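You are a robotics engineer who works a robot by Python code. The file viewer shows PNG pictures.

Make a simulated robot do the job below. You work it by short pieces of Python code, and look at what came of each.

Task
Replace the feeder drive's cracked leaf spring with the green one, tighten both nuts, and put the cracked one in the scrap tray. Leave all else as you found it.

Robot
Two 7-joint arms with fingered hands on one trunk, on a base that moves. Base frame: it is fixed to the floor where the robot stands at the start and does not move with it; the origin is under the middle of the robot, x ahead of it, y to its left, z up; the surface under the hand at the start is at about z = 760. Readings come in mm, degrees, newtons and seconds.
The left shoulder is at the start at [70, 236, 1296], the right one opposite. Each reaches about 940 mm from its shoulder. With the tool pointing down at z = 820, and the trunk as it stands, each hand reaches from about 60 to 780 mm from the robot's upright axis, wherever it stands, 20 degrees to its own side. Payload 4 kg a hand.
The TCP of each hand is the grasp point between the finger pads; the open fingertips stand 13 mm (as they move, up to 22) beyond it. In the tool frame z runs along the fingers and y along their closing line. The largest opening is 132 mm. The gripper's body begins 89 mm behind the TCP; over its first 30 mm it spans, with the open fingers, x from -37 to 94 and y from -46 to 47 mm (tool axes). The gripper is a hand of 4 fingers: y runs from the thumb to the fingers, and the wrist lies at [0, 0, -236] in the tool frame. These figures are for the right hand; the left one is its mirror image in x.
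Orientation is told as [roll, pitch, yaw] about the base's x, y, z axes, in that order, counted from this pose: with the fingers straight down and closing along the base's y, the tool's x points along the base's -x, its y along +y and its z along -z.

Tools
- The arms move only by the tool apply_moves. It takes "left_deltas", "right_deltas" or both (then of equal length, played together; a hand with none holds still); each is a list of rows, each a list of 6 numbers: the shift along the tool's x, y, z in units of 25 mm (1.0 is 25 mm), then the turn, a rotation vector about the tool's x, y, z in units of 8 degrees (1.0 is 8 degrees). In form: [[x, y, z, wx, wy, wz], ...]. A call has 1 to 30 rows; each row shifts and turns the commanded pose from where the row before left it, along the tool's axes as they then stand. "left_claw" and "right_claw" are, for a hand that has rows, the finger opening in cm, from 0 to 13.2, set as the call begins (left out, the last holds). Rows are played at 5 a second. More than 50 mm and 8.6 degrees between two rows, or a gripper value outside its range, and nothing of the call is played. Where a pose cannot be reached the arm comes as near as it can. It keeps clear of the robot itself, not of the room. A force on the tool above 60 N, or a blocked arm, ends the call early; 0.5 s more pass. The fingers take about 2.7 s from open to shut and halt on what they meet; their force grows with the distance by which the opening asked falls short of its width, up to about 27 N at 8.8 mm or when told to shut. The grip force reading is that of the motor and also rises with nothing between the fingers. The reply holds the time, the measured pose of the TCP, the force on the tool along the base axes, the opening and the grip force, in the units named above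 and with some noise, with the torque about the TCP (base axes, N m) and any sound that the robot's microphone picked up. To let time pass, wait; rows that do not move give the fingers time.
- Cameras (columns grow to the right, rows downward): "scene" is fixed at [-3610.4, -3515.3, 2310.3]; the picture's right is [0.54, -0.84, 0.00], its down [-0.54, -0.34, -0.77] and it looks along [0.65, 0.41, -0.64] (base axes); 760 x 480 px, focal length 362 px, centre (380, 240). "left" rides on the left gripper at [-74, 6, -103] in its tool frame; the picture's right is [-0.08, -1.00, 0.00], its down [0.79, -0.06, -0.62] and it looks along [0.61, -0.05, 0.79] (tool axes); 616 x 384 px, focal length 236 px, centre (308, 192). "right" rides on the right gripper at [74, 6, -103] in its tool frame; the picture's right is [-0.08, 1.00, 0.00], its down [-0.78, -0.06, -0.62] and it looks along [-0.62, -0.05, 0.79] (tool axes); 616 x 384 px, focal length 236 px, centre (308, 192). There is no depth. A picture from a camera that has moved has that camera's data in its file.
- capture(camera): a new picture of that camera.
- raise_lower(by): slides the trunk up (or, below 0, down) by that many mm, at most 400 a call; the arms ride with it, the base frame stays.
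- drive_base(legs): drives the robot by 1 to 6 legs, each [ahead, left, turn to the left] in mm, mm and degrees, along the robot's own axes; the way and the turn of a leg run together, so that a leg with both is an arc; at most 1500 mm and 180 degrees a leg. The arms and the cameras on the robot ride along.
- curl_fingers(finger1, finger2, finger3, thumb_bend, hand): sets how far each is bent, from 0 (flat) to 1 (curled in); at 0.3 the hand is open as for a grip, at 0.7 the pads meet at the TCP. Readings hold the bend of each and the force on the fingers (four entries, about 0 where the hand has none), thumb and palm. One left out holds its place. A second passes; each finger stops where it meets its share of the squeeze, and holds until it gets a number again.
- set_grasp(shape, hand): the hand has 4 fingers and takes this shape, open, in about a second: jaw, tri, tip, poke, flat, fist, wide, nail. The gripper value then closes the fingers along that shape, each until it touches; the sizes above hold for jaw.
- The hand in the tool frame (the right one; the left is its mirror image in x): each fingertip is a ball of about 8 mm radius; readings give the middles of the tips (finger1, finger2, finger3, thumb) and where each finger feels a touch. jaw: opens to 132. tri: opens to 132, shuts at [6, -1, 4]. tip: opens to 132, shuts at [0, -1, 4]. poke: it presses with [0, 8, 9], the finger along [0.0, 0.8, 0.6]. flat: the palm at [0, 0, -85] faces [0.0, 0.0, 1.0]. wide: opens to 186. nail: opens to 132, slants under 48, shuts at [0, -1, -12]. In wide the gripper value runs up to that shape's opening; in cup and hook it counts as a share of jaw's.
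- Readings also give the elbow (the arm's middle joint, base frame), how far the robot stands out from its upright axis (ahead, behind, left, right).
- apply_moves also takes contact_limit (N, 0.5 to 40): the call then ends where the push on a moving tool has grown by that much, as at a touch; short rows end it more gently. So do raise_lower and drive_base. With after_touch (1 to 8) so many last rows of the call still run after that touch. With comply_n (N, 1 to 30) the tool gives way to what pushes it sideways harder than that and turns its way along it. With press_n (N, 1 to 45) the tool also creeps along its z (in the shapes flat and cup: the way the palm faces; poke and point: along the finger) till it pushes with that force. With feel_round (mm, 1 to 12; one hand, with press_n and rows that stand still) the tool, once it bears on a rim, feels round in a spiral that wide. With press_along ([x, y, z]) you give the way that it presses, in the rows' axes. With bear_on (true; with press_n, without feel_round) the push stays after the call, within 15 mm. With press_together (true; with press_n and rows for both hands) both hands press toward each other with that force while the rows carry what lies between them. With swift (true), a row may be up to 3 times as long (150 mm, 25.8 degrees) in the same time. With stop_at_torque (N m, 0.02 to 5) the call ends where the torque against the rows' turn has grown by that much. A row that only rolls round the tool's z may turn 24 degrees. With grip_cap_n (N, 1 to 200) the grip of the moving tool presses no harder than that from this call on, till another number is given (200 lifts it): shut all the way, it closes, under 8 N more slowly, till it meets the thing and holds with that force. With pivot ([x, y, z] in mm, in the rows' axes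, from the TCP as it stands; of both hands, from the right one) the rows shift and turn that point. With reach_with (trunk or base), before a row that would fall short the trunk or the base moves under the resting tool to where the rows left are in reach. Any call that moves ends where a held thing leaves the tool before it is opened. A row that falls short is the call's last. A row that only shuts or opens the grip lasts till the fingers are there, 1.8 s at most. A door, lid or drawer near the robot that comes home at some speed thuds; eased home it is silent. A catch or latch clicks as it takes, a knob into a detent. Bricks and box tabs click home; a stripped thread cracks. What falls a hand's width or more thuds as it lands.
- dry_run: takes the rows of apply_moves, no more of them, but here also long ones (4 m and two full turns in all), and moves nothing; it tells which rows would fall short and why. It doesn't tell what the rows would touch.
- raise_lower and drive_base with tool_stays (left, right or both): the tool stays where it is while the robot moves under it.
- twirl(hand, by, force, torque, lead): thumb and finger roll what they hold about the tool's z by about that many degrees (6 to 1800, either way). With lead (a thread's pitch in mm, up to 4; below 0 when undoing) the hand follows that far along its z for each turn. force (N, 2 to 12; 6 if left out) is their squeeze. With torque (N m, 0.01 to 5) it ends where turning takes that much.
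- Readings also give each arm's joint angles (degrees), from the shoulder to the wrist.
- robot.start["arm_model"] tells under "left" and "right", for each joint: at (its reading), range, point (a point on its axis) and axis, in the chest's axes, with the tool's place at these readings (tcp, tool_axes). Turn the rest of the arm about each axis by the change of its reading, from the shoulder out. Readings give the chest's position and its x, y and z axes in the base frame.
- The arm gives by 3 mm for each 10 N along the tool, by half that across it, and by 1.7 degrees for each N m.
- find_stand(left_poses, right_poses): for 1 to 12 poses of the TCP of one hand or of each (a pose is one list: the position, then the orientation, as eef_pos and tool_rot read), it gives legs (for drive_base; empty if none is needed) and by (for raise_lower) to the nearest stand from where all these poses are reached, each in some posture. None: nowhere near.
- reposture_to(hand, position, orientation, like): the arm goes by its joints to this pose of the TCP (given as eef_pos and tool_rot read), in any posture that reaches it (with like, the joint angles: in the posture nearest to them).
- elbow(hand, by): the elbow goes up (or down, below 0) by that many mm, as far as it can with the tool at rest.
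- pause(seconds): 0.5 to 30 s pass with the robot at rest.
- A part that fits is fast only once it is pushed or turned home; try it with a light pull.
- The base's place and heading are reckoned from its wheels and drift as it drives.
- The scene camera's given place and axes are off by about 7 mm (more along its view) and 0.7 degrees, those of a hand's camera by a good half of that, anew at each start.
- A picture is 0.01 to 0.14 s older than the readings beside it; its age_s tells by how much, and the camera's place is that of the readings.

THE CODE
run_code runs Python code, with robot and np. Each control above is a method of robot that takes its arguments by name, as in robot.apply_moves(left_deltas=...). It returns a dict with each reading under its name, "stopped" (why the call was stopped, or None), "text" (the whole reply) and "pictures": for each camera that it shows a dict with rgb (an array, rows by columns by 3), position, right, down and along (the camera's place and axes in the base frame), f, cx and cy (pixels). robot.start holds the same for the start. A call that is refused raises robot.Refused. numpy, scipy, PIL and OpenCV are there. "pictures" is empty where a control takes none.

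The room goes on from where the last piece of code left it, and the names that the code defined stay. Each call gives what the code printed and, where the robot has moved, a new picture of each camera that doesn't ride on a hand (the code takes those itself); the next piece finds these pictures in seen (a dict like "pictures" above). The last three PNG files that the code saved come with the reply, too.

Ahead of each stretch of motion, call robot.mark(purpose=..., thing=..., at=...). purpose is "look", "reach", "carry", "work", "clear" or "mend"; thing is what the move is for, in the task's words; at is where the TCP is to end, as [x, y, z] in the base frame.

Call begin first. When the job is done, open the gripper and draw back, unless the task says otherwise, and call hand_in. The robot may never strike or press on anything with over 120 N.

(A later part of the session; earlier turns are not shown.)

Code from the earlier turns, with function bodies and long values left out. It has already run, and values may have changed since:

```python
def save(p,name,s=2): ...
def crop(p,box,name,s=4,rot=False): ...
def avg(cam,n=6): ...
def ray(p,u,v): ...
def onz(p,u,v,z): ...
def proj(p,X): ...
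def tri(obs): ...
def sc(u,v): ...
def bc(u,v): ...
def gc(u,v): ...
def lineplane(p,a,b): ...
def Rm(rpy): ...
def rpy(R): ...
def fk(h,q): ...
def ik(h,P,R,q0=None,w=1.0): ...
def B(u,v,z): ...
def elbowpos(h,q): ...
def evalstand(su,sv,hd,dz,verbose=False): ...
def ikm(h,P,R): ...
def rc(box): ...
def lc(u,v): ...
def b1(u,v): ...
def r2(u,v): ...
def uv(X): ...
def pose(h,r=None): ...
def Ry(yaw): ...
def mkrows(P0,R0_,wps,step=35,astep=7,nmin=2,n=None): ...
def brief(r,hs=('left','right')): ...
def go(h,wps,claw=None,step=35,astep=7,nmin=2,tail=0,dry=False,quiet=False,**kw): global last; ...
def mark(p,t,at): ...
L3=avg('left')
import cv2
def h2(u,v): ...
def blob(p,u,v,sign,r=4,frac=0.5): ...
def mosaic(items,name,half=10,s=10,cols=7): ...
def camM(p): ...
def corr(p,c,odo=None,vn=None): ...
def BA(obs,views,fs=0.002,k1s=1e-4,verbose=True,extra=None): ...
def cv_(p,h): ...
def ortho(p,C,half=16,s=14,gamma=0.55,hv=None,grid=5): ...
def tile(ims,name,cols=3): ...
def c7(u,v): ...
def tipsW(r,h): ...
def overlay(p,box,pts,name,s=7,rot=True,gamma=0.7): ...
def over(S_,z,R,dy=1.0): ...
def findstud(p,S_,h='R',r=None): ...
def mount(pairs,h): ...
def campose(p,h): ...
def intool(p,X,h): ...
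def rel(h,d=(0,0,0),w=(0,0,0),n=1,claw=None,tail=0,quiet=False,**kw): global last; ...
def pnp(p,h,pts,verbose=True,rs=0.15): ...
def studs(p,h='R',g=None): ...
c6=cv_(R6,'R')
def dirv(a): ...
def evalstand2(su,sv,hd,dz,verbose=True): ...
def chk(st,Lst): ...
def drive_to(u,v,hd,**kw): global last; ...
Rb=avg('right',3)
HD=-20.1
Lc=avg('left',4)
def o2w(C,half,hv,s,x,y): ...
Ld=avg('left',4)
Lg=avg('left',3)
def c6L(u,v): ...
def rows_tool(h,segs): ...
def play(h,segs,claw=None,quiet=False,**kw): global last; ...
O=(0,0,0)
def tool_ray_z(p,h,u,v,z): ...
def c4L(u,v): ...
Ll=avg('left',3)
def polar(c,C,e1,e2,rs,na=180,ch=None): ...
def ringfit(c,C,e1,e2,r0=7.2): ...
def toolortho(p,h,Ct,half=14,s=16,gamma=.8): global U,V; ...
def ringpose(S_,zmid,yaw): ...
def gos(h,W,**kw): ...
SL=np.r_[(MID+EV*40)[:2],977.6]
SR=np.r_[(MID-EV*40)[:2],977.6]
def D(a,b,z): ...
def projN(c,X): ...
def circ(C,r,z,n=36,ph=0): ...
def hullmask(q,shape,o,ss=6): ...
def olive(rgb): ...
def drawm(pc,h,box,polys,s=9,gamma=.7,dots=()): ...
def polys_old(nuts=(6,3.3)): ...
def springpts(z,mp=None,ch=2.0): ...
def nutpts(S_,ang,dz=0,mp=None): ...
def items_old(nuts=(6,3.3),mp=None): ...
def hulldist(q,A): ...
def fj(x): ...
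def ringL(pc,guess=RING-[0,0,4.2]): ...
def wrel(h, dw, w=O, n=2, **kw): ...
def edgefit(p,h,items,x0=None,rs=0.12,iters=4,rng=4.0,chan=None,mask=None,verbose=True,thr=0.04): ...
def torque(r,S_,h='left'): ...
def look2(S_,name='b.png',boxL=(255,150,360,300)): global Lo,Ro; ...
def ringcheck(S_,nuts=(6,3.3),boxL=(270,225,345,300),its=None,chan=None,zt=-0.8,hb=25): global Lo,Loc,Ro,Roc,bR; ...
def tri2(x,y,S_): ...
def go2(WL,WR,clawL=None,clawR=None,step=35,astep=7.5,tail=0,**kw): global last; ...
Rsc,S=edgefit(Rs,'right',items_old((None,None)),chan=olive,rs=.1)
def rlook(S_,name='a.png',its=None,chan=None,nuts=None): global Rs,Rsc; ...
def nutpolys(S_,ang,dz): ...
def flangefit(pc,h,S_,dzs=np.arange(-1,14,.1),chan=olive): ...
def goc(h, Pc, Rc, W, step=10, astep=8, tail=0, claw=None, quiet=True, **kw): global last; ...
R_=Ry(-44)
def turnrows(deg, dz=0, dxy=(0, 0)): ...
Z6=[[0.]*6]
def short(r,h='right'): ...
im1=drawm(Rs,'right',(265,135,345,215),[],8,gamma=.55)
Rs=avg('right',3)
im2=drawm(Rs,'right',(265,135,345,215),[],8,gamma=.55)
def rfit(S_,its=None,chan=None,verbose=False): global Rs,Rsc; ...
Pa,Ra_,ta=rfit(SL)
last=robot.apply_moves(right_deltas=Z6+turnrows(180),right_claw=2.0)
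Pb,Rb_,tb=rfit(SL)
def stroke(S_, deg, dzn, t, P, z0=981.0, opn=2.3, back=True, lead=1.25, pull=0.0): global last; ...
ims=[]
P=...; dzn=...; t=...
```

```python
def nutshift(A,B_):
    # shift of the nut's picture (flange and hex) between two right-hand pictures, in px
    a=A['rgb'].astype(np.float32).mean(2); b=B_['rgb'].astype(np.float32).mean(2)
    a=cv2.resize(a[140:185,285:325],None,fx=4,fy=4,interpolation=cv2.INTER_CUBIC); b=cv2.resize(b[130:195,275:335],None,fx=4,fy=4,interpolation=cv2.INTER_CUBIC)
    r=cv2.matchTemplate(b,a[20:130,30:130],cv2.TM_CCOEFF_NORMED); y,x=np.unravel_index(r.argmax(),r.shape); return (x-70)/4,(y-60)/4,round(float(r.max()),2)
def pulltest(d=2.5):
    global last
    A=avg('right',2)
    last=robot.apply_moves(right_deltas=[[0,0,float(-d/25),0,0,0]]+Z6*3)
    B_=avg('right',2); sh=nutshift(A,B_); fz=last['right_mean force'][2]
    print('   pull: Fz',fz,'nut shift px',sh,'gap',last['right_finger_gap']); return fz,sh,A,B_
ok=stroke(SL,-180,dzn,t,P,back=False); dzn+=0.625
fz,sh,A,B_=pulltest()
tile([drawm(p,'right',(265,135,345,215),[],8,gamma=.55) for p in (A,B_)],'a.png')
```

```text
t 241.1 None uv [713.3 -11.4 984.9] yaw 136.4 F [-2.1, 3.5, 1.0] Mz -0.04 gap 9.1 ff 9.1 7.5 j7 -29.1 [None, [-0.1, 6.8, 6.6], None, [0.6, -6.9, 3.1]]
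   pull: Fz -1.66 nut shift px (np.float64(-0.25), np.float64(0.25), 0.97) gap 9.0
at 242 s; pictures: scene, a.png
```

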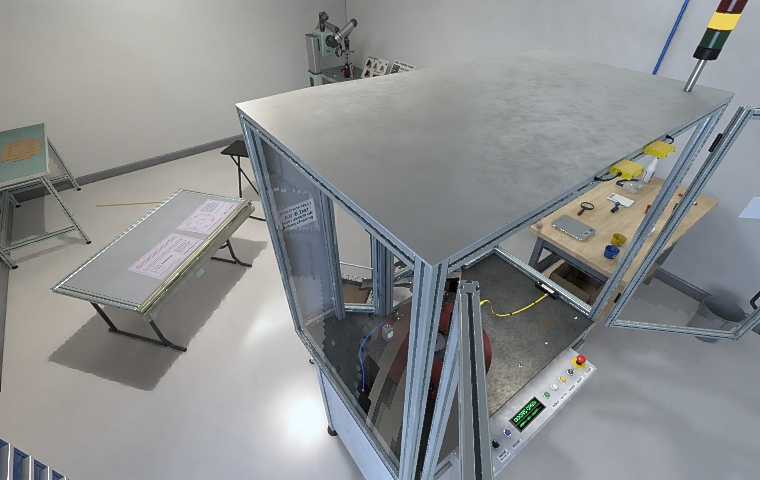

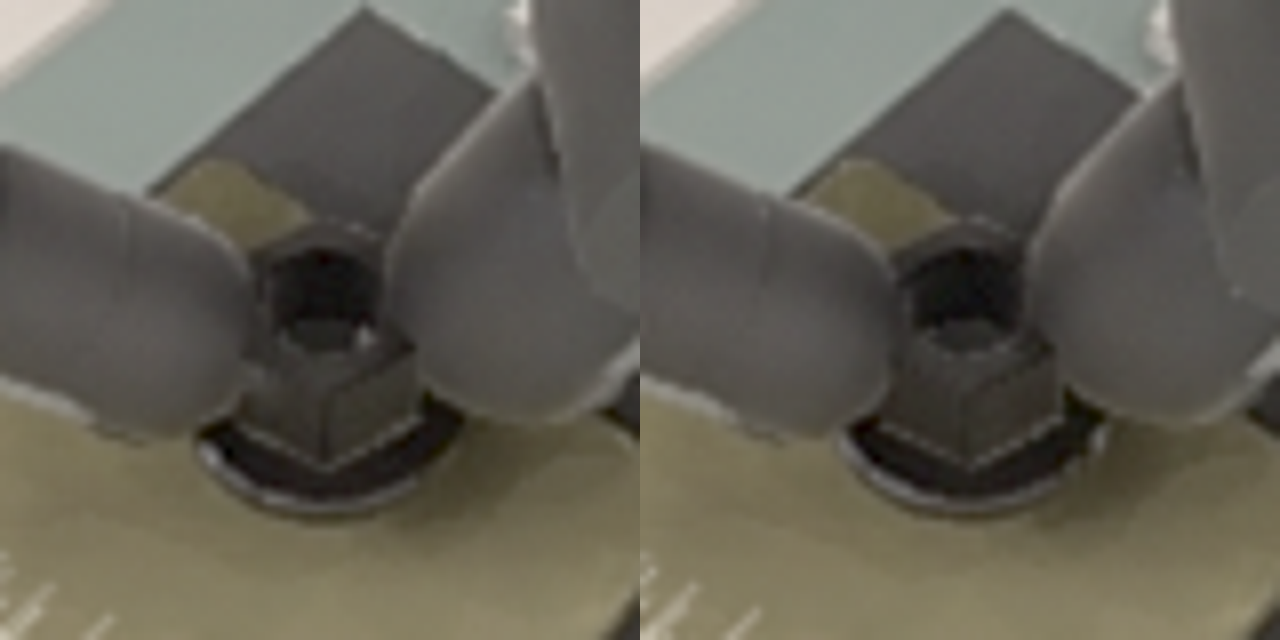

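```python
def backturn(deg,dz=0,opn=2.3):
    global last
    last=robot.apply_moves(right_deltas=Z6+turnrows(deg,dz),right_claw=opn)
    if last['stopped']: short(last)
TX=np.array([0.9,0,0])
backturn(180,2.5); ims=[]
for k in range(3):
    P,R,t=rfit(SL); ff=flangefit(Rsc,'right',SL); print(k,'tcp',uv(P),'stud',t,'flange',ff,'expected',dzn)
    ims.append(drawm(Rsc,'right',(270,140,340,205),nutpolys(SL,16,dzn)[:1],7,gamma=.55))
    if abs(ff[0]+0.4-dzn)>1.2: break
    ok=stroke(SL,-180,dzn,t+TX,P,back=(k<2)); dzn+=0.625
    if not ok: break
else:
    fz,sh,A,B_=pulltest(3.5); ims+=[drawm(p,'right',(270,140,340,205),[],7,gamma=.55) for p in (A,B_)]
tile(ims,'a.png',3)
```

```text
0 tcp [715.47 -12.99 986.43] stud [ 1.39 -1.32  8.83] flange (np.float64(4.899999999999999), np.float64(0.06800786537137855)) expected 5.225
t 250.1 None uv [712.7 -12.6 985.6] yaw 136.2 F [0.6, -2.3, 1.0] Mz -0.03 gap 8.7 ff 7.2 7.3 j7 -28.7 [None, [-0.6, 7.4, 6.1], None, [-0.7, -5.3, 3.5]]
1 tcp [712.14 -10.47 986.28] stud [-2.74 -0.82  8.68] flange (np.float64(5.699999999999998), np.float64(0.056523933948999315)) expected 5.85
t 257.4 None uv [714.6 -13.2 987. ] yaw 136.1 F [-1.0, 2.8, -1.9] Mz -0.01 gap 11.4 ff 6.1 5.9 j7 -29.1 [None, [-0.1, 6.9, 4.2], None, [-1.1, -6.2, 3.2]]
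2 tcp [714.87 -11.19 987.17] stud [-0.29 -2.16  9.58] flange (np.float64(5.799999999999999), np.float64(0.06671778712141468)) expected 6.475
t 264.3 None uv [713.4 -12.3 986.2] yaw 136.2 F [-0.2, 0.2, -0.4] Mz 0.01 gap 9.1 ff 7.6 7.4 j7 -28.9 [None, [0.1, 5.8, 5.2], None, [0.7, -7.6, 2.9]]
   pull: Fz 0.23 nut shift px (np.float64(0.0), np.float64(-0.25), 0.94) gap 9.1
at 265 s; pictures: scene, a.png
```

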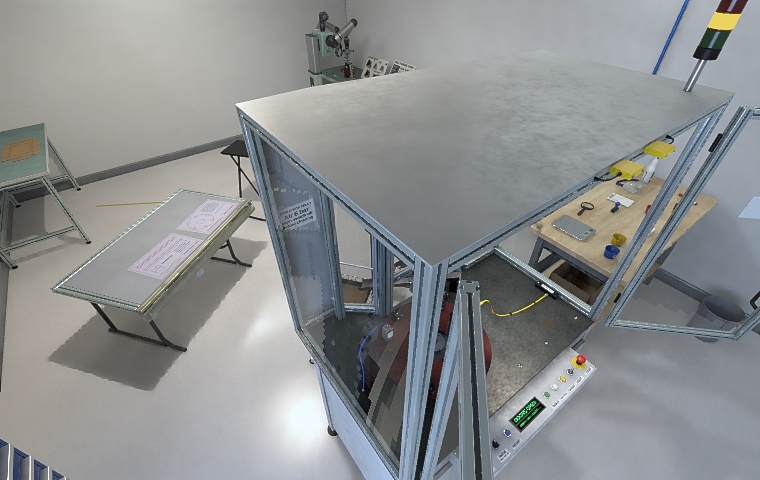

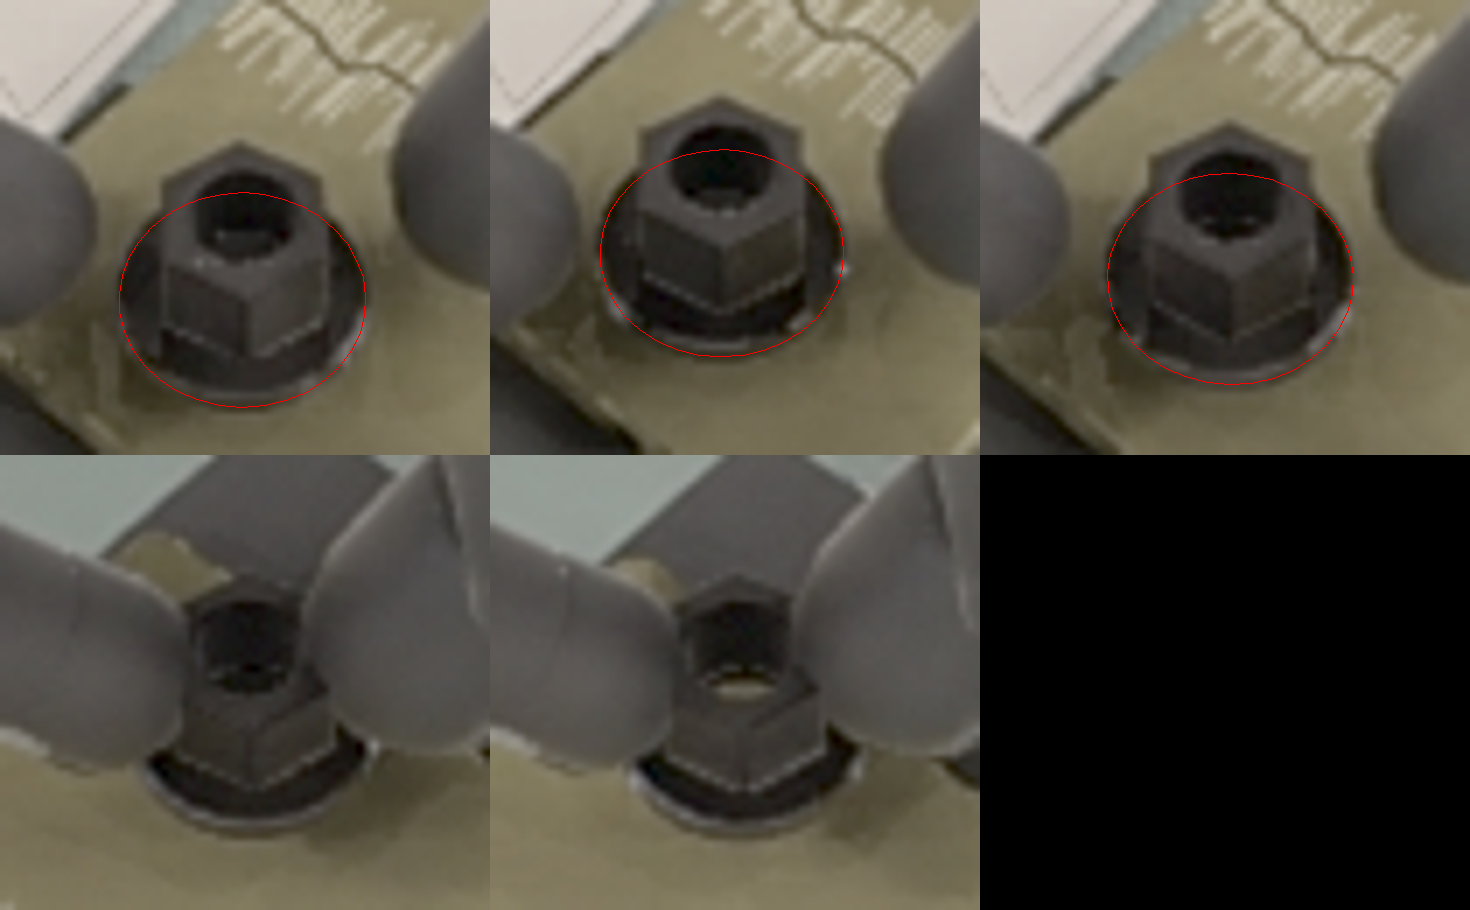

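```python
P,R=pose('right'); RD=Ry(64); ND=B(598,-40,774)
mark('carry','left nut',ND)
play('right',[((0,0,-14),O,3)],quiet=True,contact_limit=4); short(last)
Rt=avg('right',3); crop(Rt,(230,100,390,240),'a.png',6,True)
W=[(B(670,-18,1015),Ry(120)),(B(603,-30,960),Ry(85)),(ND+[0,0,60],RD),(ND+[0,0,12],RD)]
gos('right',W,step=30,astep=8,tail=1)
Rt=avg('right',3); crop(Rt,(0,0,616,384),'r.png',2,True)
```

```text
t 266.3 None uv [ 714.6  -11.6 1005.7] yaw 136.0 F [-0.1, 0.0, -0.5] Mz -0.02 gap 9.1 ff 7.4 7.5 j7 -28.6 [None, [-0.5, 6.2, 4.9], None, [0.0, -7.3, 3.4]]
t 270.0 stopped: None
right [547.8, -241.5, 785.7] uv [597.4 -38.5 785.7] [0.1, 0.2, 44.1] F [-0.1, -1.0, 0.5] M [-0.02, -0.01, 0.01] gap 8.5 grip 8.5
   q [88.4, -1.3, -131.5, 118.9, -53.0, -20.0, 44.8] elbow [ 718. -235. 1267.] ff [0.0, 6.9, 0.0, 0.0, 6.9, 0.0] tips [[23.0, 76.8, 2.6], [-0.4, 11.9, 5.2], [-22.5, 77.8, 3.2], [0.5, -14.3, 2.9]]
  > right_touch: [-, [-0.2, 6.5, 5.1], -, [-0.4, -6.7, 2.7]]
  > right joints allow a turn about the tool's z of: [130.0, -220.0]
at 270 s; pictures: scene, a.png, r.png
```

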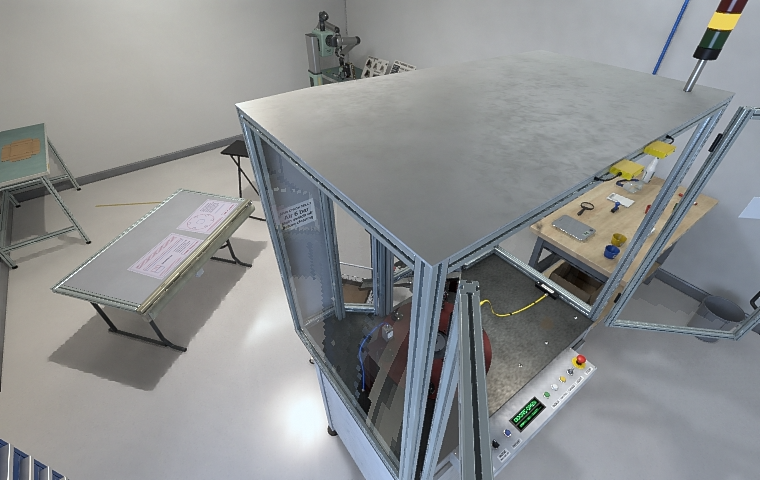

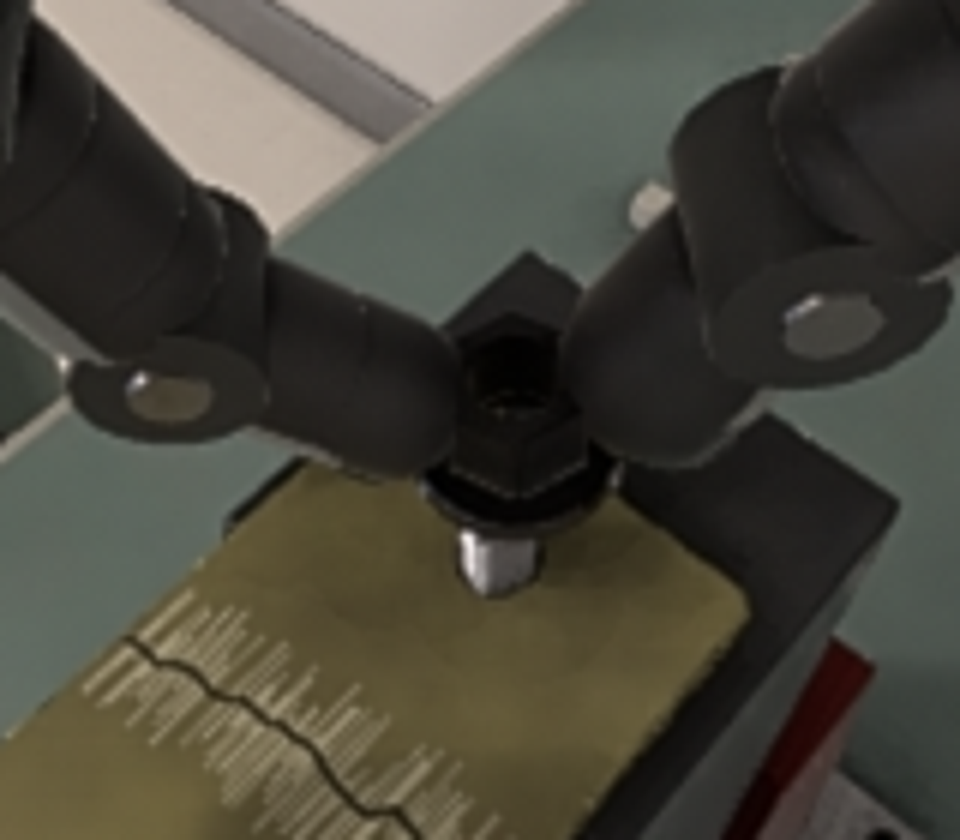

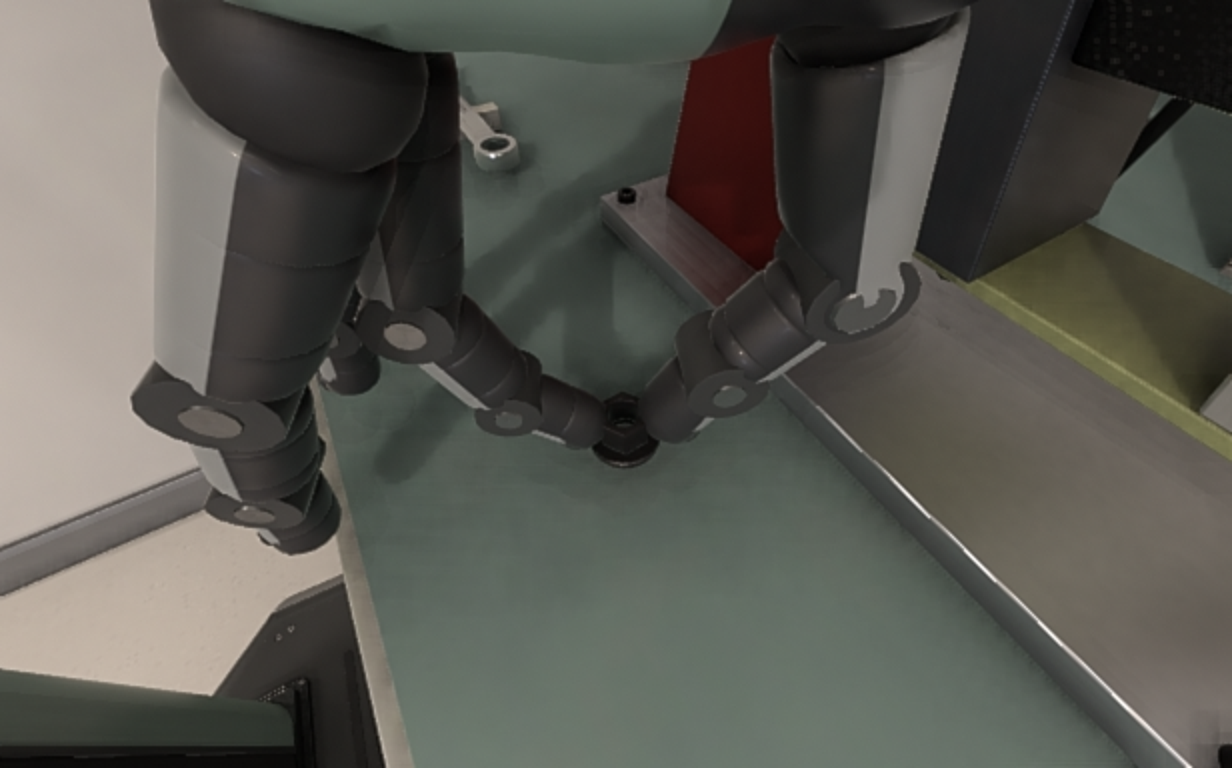

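```python
play('right',[((0,0,7),O,2),((0,0,9),O,7)],contact_limit=1.8)
Rheld=avg('right',3); rdown=last
mark('clear','left nut',ND+[0,0,60])
last=robot.apply_moves(right_deltas=Z6+Z6,right_claw=2.4); short(last)
Rdown=avg('right',4); PND=(pose('right')[0]+pose('right',rdown)[0]+campose(Rdown,'right')[0])/3; RND=pose('right')[1]
tile([drawm(p,'right',(265,135,345,215),[],8,gamma=.55) for p in (Rheld,Rdown)],'a.png')
R_=Ry(63.5)
mark('reach','right nut',over(SR,981.3,R_,1.5))
P,R=pose('right')
gos('right',[(P+[0,0,50],R),(B(605,-35,950),R_),(B(660,-60,1020),R_),(over(SR,1012,R_,1.5),R_),(over(SR,997,R_,1.5),R_)],step=32,astep=8,tail=2)
P,R,t=rfit(SR,verbose=True); print(uv(P),t,flangefit(Rsc,'right',SR))
drawm(Rsc,'right',(220,100,400,280),polys_old((None,3.5)),5,gamma=.6).save('b.png')
```

```text
t 271.9 stopped: stopped in row 7 (right hand): the force on the tool changed by as much as was asked; the commanded pose now lies on the row's line, as far along as the tool got
right [547.0, -242.7, 776.0] uv [597.1 -39.9 776. ] [0.1, 0.2, 44.1] F [0.6, -1.0, -0.2] M [0.0, 0.0, 0.02] gap 8.5 grip 8.0
   q [84.8, 0.6, -130.2, 117.1, -55.0, -21.8, 42.2] elbow [ 715. -245. 1246.] ff [0.0, 7.4, 0.0, 0.0, 7.4, 0.0] tips [[23.0, 76.8, 2.6], [-0.4, 11.9, 5.2], [-22.5, 77.8, 3.2], [0.5, -14.3, 2.9]]
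  > right_touch: [-, [-0.2, 6.5, 6.4], -, [0.2, -7.7, 3.4]]
  > right joints allow a turn about the tool's z of: [140.0, -220.0]
  > stopped in row 7 (right hand): the force on the tool changed by as much as was asked; the commanded pose now lies on the row's line, as far along as the tool got
t 273.8 None uv [596.9 -39.8 775.9] yaw 64.2 F [-0.4, -0.5, -0.3] Mz 0.05 gap 23.6 ff 0.0 0.1 j7 42.2 None
t 277.0 stopped: None
right [636.3, -331.7, 995.6] uv [711.5 -92.8 995.6] [0.2, 0.0, 43.1] F [0.1, -0.9, 0.4] M [0.0, 0.0, -0.01] gap 23.2 grip 0.0
   q [112.4, 20.8, -112.1, 124.7, -67.0, 9.5, 33.6] elbow [ 676. -359. 1413.] ff [0.0, 0.0, 0.0, 0.0, 0.0, 0.0] tips [[23.4, 101.5, -12.0], [-0.1, 19.5, 4.7], [-22.8, 102.9, -12.1], [-0.1, -21.5, 4.7]]
  > left_mean force: [0.1, 0.08, -0.3]
  > right_mean force: [-0.42, -0.03, -0.37]
  > right joints allow a turn about the tool's z of: [140.0, -210.0]
shift [-1.57 -0.32  0.47  0.01  0.01 -0.  ] n 178 medres 0.11
[710.2  -94.06 996.08] [-2.09 -1.74 18.47] (np.float64(0.7999999999999996), np.float64(0.15679559229609863))
at 277 s; pictures: scene, a.png, b.png
```

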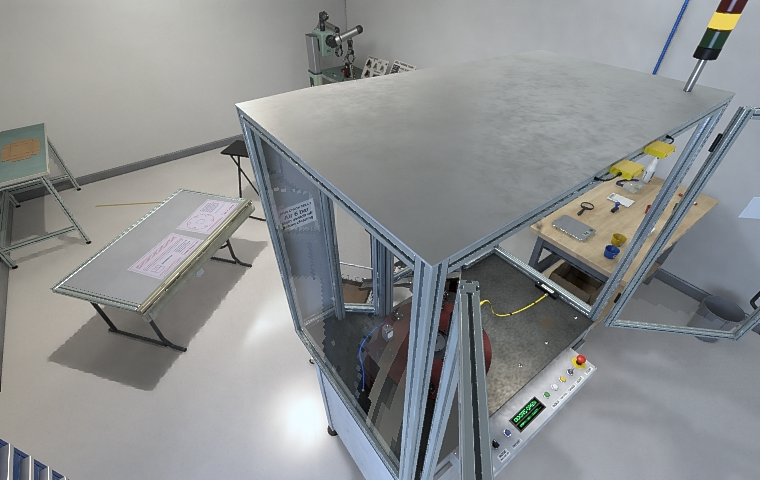

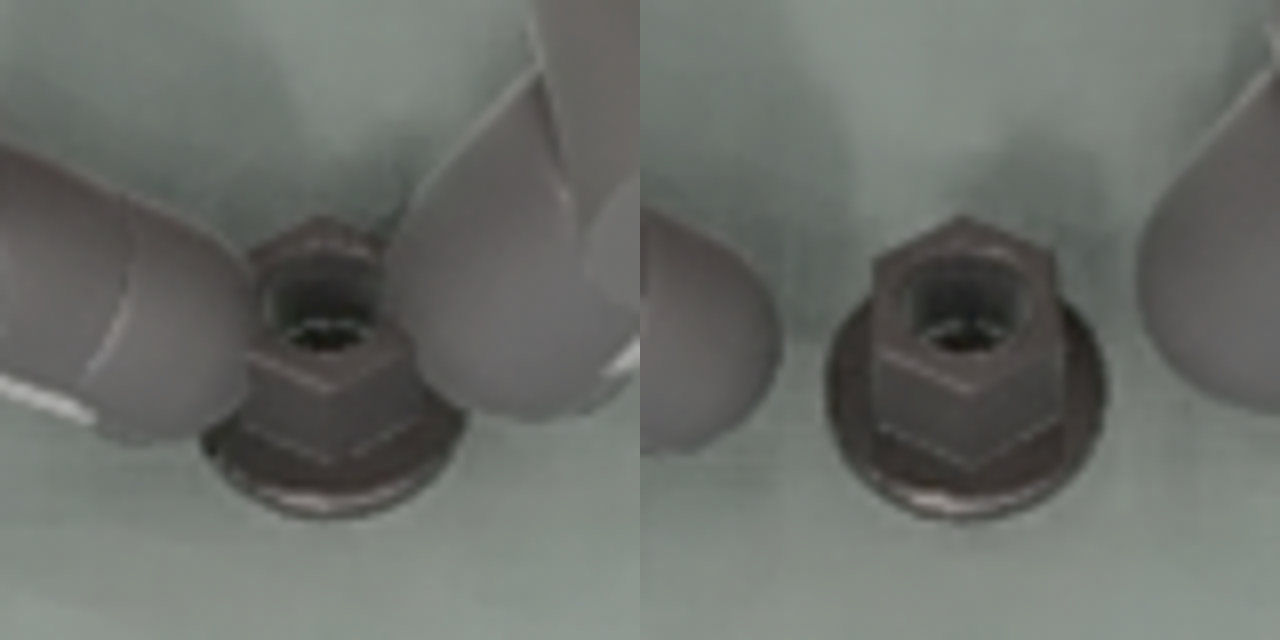

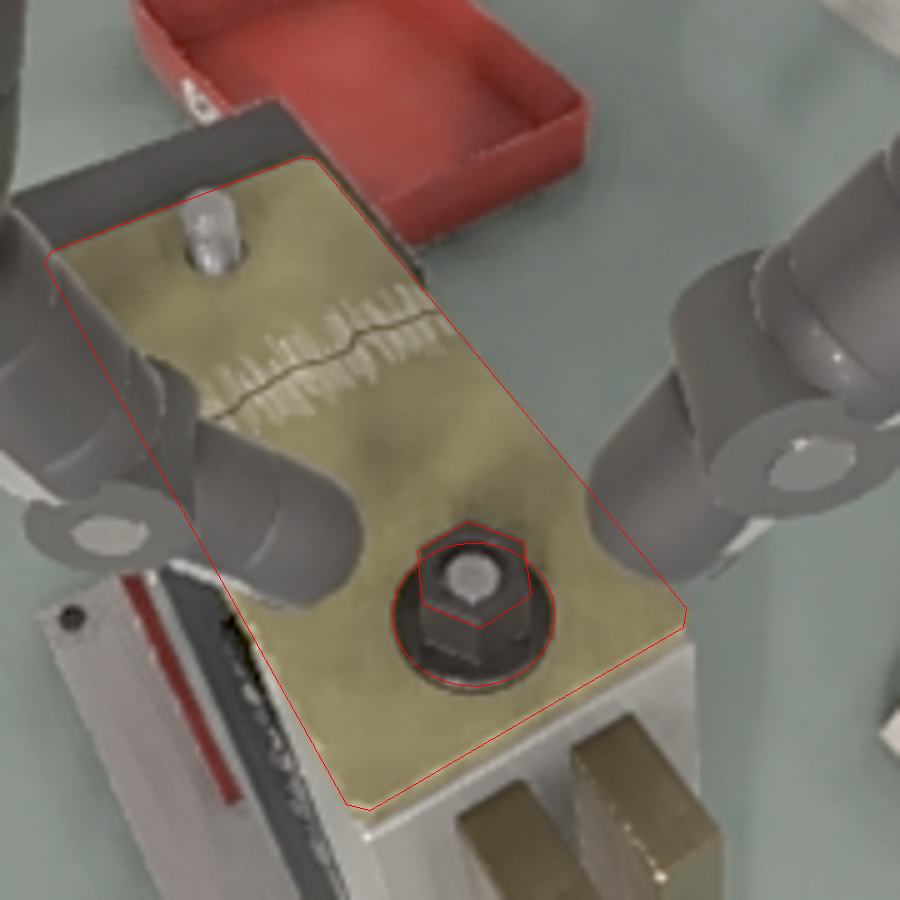

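```python
def stroke(S_,deg,dzn,t,P,z0=981.0,opn=2.3,back=True,lead=1.25,gain=0.7,cap=8,**kw):
    global last
    c=np.array([t[0]+0.6,t[1]+1.5,P[2]-(z0+dzn)]); c[np.abs(c)<0.9]=0; c=np.clip(c*gain,-3.5,3.5)
    first=[[float(x) for x in np.r_[c/25,0,0,0]]] if np.abs(c).max()>0 else []
    if np.abs(c[:2]).max()>1.5: last=robot.apply_moves(right_deltas=first); first=[]
    last=robot.apply_moves(right_deltas=first+Z6+turnrows(deg,lead*deg/360),right_claw=0.3,grip_cap_n=cap,**kw); short(last)
    ok=last['stopped'] is None and last['right_finger_gap']>7.5
    if back and ok:
        last=robot.apply_moves(right_deltas=Z6+turnrows(-deg),right_claw=opn)
        if last['stopped']: short(last); ok=False
    return ok
play('right',[((t[0]+0.6,t[1]+1.5,5),O,2),((0,0,P[2]-981.3-5),O,3),(O,O,1)],claw=2.0,contact_limit=4,quiet=True); short(last)
mark('work','right nut',over(SR,990,R_,1.5))
dzn=0.2; ims=[]
for k in range(5):
    P,R,t=rfit(SR); ff=flangefit(Rsc,'right',SR); print(k,'tcp',uv(P),'stud',t,'flange',round(ff[0],1),'expected',dzn)
    ims.append(drawm(Rsc,'right',(270,140,340,205),nutpolys(SR,3.5,dzn)[:1],7,gamma=.55))
    if abs(ff[0]-dzn)>1.5 or np.abs(t[:2]+[0.6,1.5]).max()>4: print('check'); break
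    ok=stroke(SR,-180,dzn,t,P); dzn+=0.625
    if not ok: break
tile(ims,'a.png',3)
```

```text
t 278.5 None uv [710.8 -92.8 981.1] yaw 63.2 F [0.3, -0.6, 0.7] Mz 0.02 gap 20.7 ff 0.0 0.0 j7 33.4 None
0 tcp [709.56 -93.68 981.36] stud [-2.03 -2.43  3.75] flange 0.8 expected 0.2
t 281.3 None uv [711.8 -92.3 982.9] yaw 243.5 F [0.9, -2.0, 1.5] Mz -0.01 gap 10.7 ff 8.0 5.7 j7 -143.7 [None, [-0.4, 7.0, 5.6], None, [-0.4, -7.9, 4.2]]
1 tcp [710.14 -93.03 983.06] stud [-1.15 -2.2   5.46] flange 1.1 expected 0.825
t 288.0 None uv [711.2 -93.2 981.9] yaw 243.2 F [3.1, -0.6, 0.8] Mz -0.04 gap 10.5 ff 8.1 5.9 j7 -143.3 [None, [0.1, 6.8, 6.1], None, [-1.5, -8.0, 2.8]]
2 tcp [710.23 -93.36 981.87] stud [-1.44 -1.98  4.27] flange 1.7 expected 1.45
t 294.7 None uv [712.4 -91.4 982.3] yaw 243.6 F [2.5, -0.5, 0.4] Mz -0.02 gap 8.7 ff 9.4 5.8 j7 -143.9 [None, [0.6, 7.0, 6.7], None, [-1.3, -7.5, 2.7]]
3 tcp [711.08 -92.72 982.87] stud [-0.46 -1.5   5.27] flange 2.1 expected 2.075
t 301.4 None uv [713.  -91.5 983.3] yaw 243.3 F [-1.1, 1.5, 0.8] Mz -0.04 gap 8.9 ff 6.3 7.7 j7 -143.7 [None, [0.9, 6.9, 5.1], None, [-1.0, -5.6, 4.1]]
4 tcp [710.88 -92.63 983.52] stud [-0.5  -1.73  5.91] flange 2.9 expected 2.7
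t 308.0 None uv [712.  -91.8 983. ] yaw 243.5 F [0.9, -1.9, -3.1] Mz 0.0 gap 9.2 ff 7.6 6.0 j7 -143.3 [None, [1.0, 6.7, 4.5], None, [-1.2, -6.5, 2.8]]
at 311 s; pictures: scene, a.png
```

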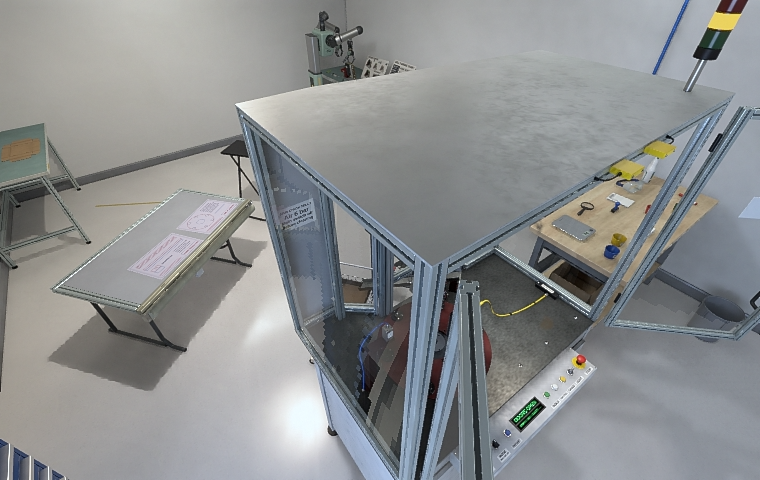

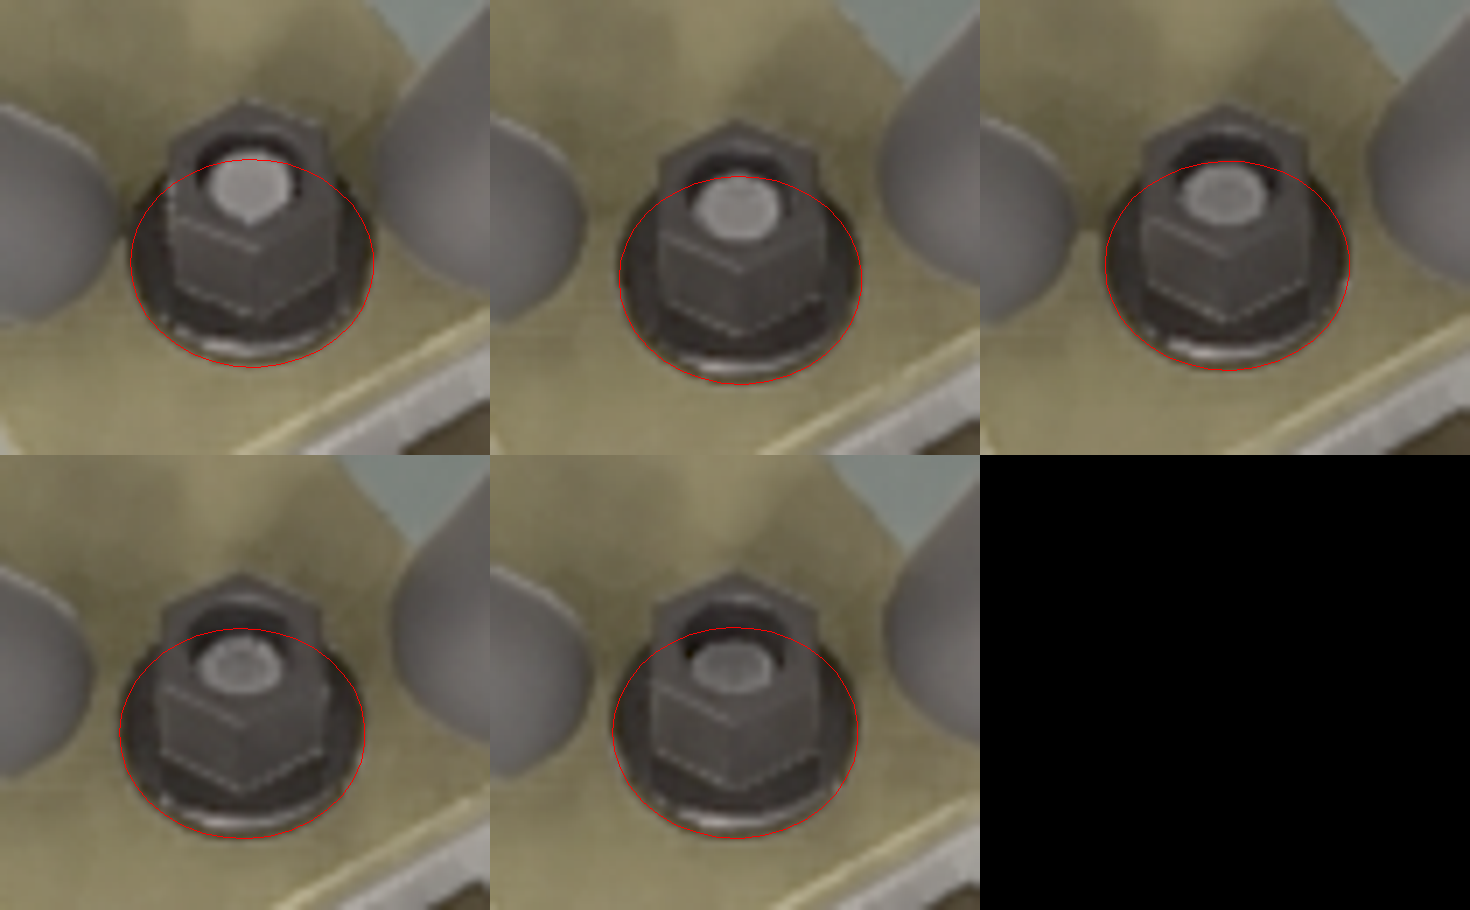

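```python
ims=[]
for k in range(5):
    P,R,t=rfit(SR); ff=flangefit(Rsc,'right',SR); print(k,'tcp',uv(P),'stud',t,'flange',round(ff[0],1),'expected',dzn)
    ims.append(drawm(Rsc,'right',(270,140,340,205),nutpolys(SR,3.5,dzn)[:1],7,gamma=.55))
    if abs(ff[0]-dzn)>1.5 or np.abs(t[:2]+[0.6,1.5]).max()>4: print('check'); break
    ok=stroke(SR,-180,dzn,t,P,back=(k<4)); dzn+=0.625
    if not ok: break
else:
    roff=last; fz,sh,A,B_=pulltest(3.5); Roff=A; ims+=[drawm(p,'right',(270,140,340,205),[],7,gamma=.55) for p in (A,B_)]
tile(ims,'a.png',4)
```

```text
0 tcp [709.67 -92.33 985.24] stud [-0.77 -2.96  7.63] flange 3.6 expected 3.325
t 314.2 None uv [712.3 -92.2 985.3] yaw 243.4 F [1.8, 0.3, -0.4] Mz 0.02 gap 8.8 ff 8.2 7.5 j7 -143.4 [None, [1.1, 6.6, 6.8], None, [-0.8, -6.9, 2.8]]
1 tcp [710.97 -93.01 983.71] stud [-0.8  -1.47  6.11] flange 4.0 expected 3.95
t 320.8 None uv [712.8 -91.7 984.2] yaw 243.3 F [2.4, 0.3, -1.0] Mz 0.0 gap 8.7 ff 8.0 6.9 j7 -143.6 [None, [0.8, 6.5, 6.9], None, [-1.3, -7.1, 4.2]]
2 tcp [711.44 -92.76 986.01] stud [-0.34 -1.16  8.41] flange 4.5 expected 4.575
t 327.6 None uv [713.  -91.4 986.2] yaw 243.2 F [-0.7, 1.8, 0.1] Mz -0.03 gap 9.0 ff 6.2 8.2 j7 -143.7 [None, [0.8, 6.0, 5.0], None, [-1.3, -7.1, 4.1]]
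3 tcp [711.02 -93.7  987.05] stud [-1.33 -1.09  9.46] flange 5.2 expected 5.2
t 334.3 None uv [713.2 -92.1 987.1] yaw 243.4 F [1.2, 0.6, 1.0] Mz -0.04 gap 8.6 ff 7.0 7.4 j7 -143.9 [None, [0.4, 5.7, 4.9], None, [-1.0, -7.0, 4.5]]
4 tcp [710.8  -94.05 988.01] stud [-1.78 -1.13 10.41] flange 6.0 expected 5.825
t 340.3 None uv [713.1 -92.1 987.4] yaw 243.2 F [-1.2, 0.4, 0.9] Mz -0.02 gap 9.6 ff 6.2 7.6 j7 -143.6 [None, [1.3, 5.5, 6.3], None, [-0.9, -7.1, 2.6]]
   pull: Fz -2.65 nut shift px (np.float64(0.5), np.float64(-3.5), 0.93) gap 9.4
at 341 s; pictures: scene, a.png
```

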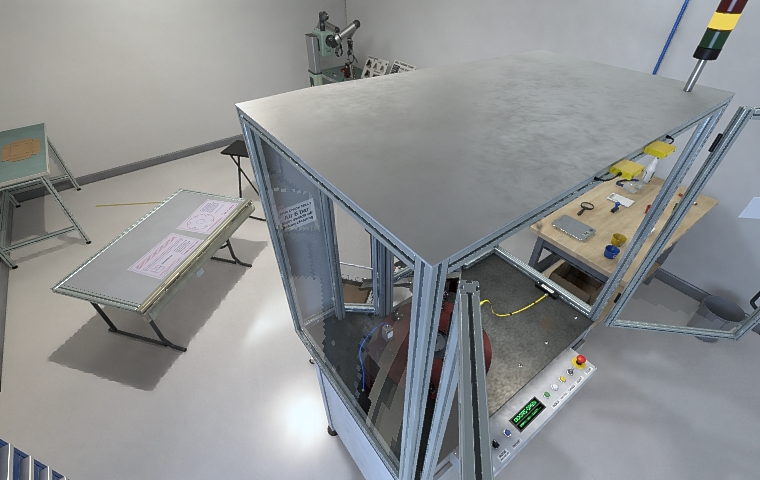

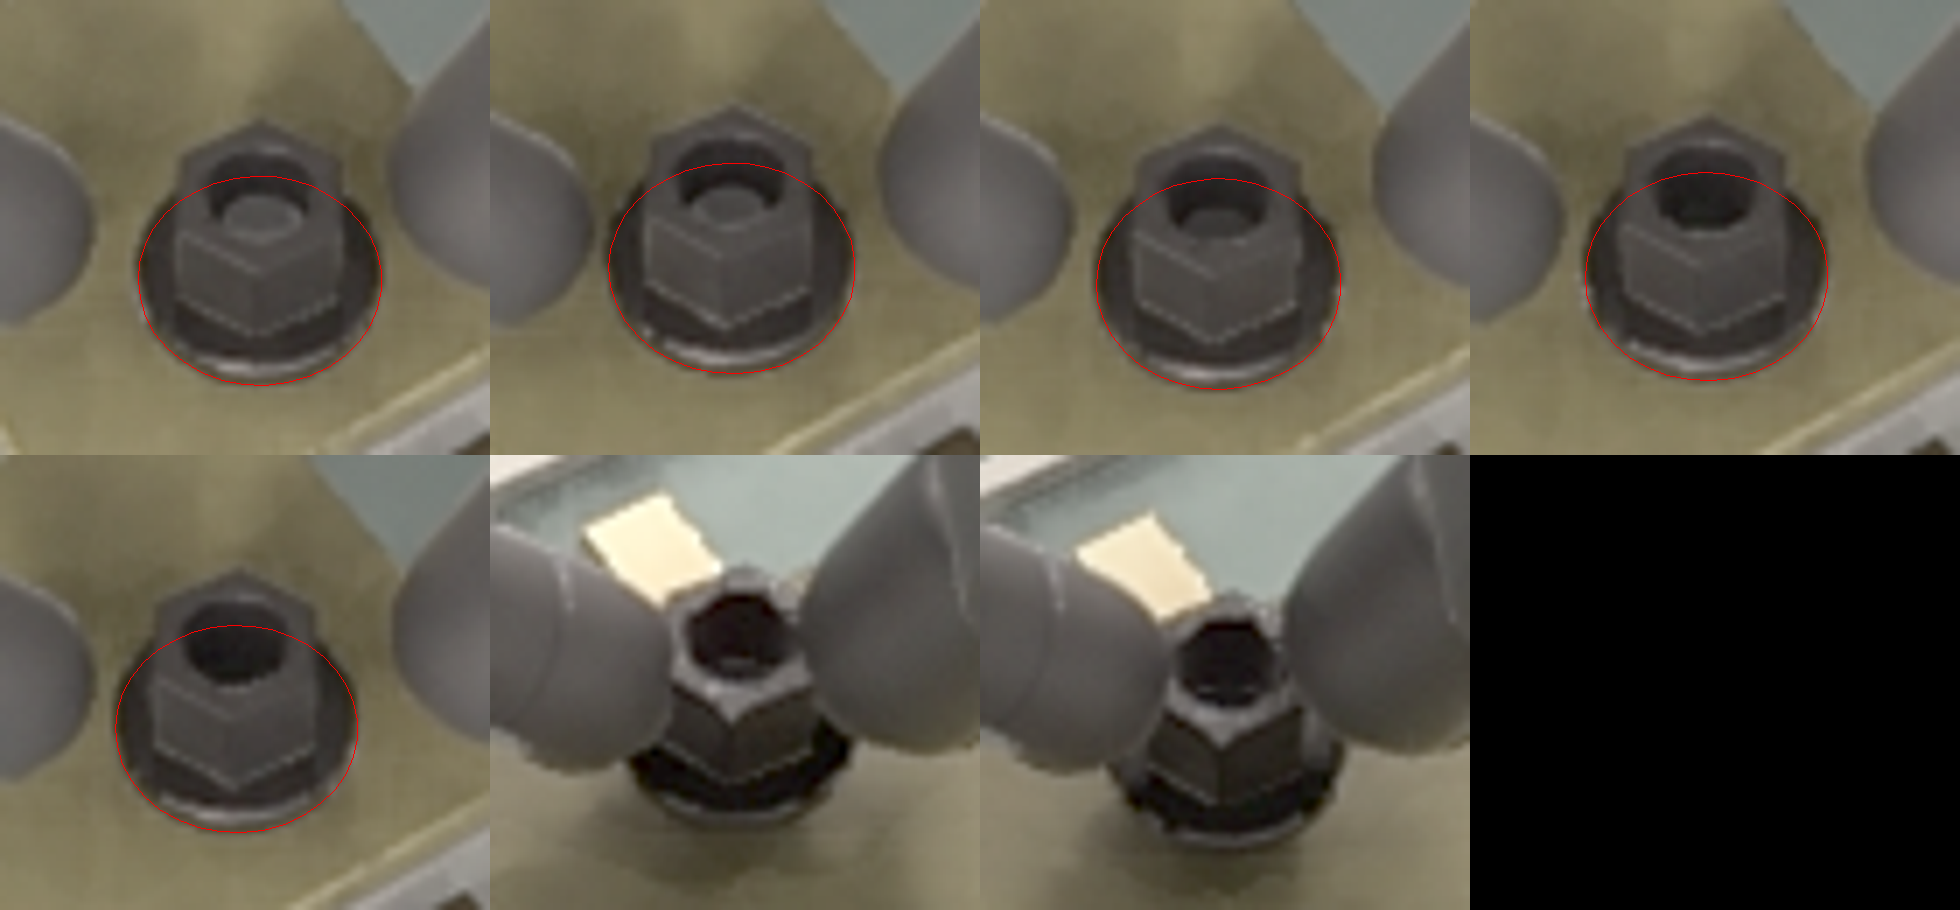

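```python
backturn(180,3.5)
P,R,t=rfit(SR); ff=flangefit(Rsc,'right',SR); print('tcp',uv(P),'stud',t,'flange',round(ff[0],1),'expected',dzn)
ims=[drawm(Rsc,'right',(270,140,340,205),nutpolys(SR,3.5,dzn)[:1],7,gamma=.55)]
ok=stroke(SR,-180,dzn,t,P,back=False); dzn+=0.625
roff=last; fz,sh,A,B_=pulltest(3.0); Roff=A; ims+=[drawm(p,'right',(270,140,340,205),[],7,gamma=.55) for p in (A,B_)]
tile(ims,'a.png',4)
```

```text
tcp [710.9  -92.35 986.94] stud [-0.23 -1.82  9.35] flange 6.5 expected 6.45
t 347.6 None uv [712.9 -91.8 987.1] yaw 243.2 F [-0.9, 0.4, 0.8] Mz -0.03 gap 10.3 ff 6.4 6.7 j7 -143.6 [None, [1.5, 6.1, 5.3], None, [-0.8, -7.3, 3.2]]
   pull: Fz -0.15 nut shift px (np.float64(0.25), np.float64(0.0), 0.93) gap 10.3
at 349 s; pictures: scene, a.png
```

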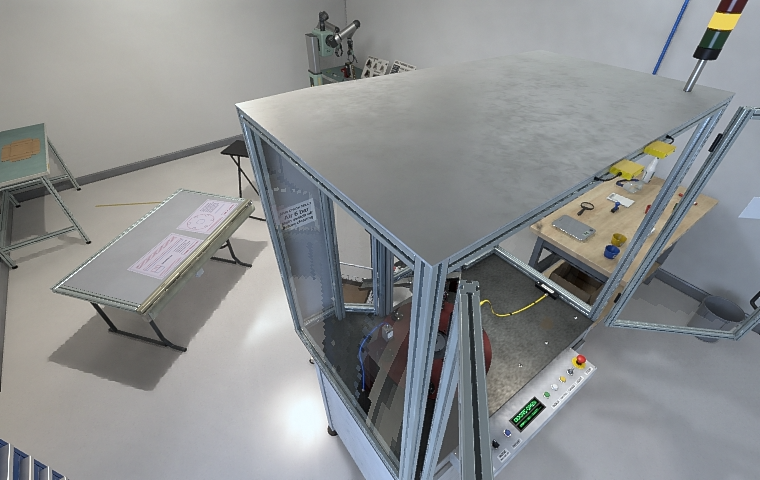

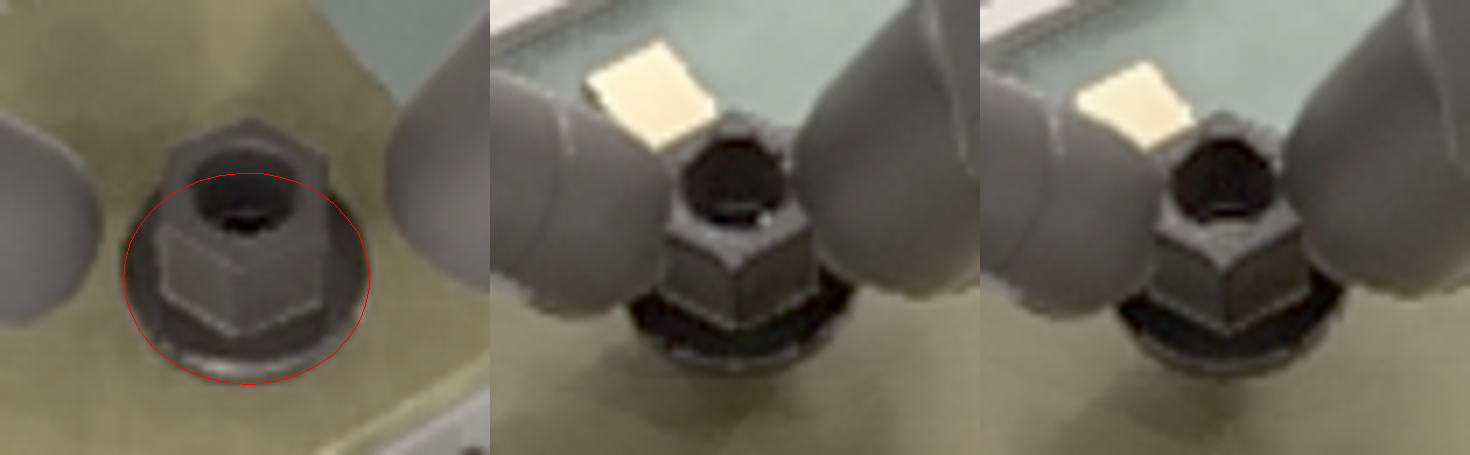

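```python
c3=cv_(L3,'L'); cb=cv_(Rb,'R')
def Lr2(u,v): return r2(u,v)
print('rim NR',uv(tri([(c3,*r2(487,550)),(c6,*r2(610,358)),(cb,*r2(670,232))])[0]))
tile([ortho(c,B(865,250,z),half=90,hv=120,s=2.8,gamma=.8,grid=20) for z in (792,762) for c in (c3,c6)],'a.png',2)
def tool_ray_x(p,h,u,v,x):
    c=cv_(p,h[0].upper()); P,R=campose(p,h); o=R.T@(c['position']-P); d=R.T@ray(c,u,v); return o+d*(x-o[0])/d[0]
for nm,p,th,fi in (('jaw40',Lc,[(448,389),(305,282)],[(823,513),(968,426)]),('jaw29',Ld,[(468,390),(330,292)],[(801,513),(944,429)]),('jaw132',Ll,[(320,380),(283,275)],[(993,514),(1053,411)])):
    print(nm,'thumb',[tool_ray_x(p,'left',*r2(*q),-11) for q in th],'finger1',[tool_ray_x(p,'left',*r2(*q),-33) for q in fi])
print('nail24 thumb',[tool_ray_x(Lg,'left',*r2(*q),-11) for q in [(428,378),(275,272)]],'f2',[tool_ray_x(Lg,'left',*r2(*q),-10) for q in [(805,398),(955,300)]])
```

```text
rim NR [804.47 158.05 789.77]
jaw40 thumb [array([-11.  , -37.82, -17.85]), array([-11.  , -55.18, -46.95])] finger1 [array([-33.  ,  40.46, -16.54]), array([-33.  ,  49.31, -47.37])]
jaw29 thumb [array([-11.  , -33.24, -17.97]), array([-11.  , -51.63, -44.91])] finger1 [array([-33.  ,  36.63, -15.79]), array([-33.  ,  46.74, -46.3 ])]
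jaw132 thumb [array([-11.  , -67.32, -18.07]), array([-11.  , -58.45, -48.29])] finger1 [array([-33.  ,  68.1 , -21.48]), array([-33.  ,  57.18, -51.82])]
nail24 thumb [array([-11.  , -41.23, -21.41]), array([-11.  , -59.56, -48.87])] f2 [array([-10.  ,  39.28, -21.6 ]), array([-10.  ,  54.32, -49.69])]
at 349 s; pictures: a.png
```

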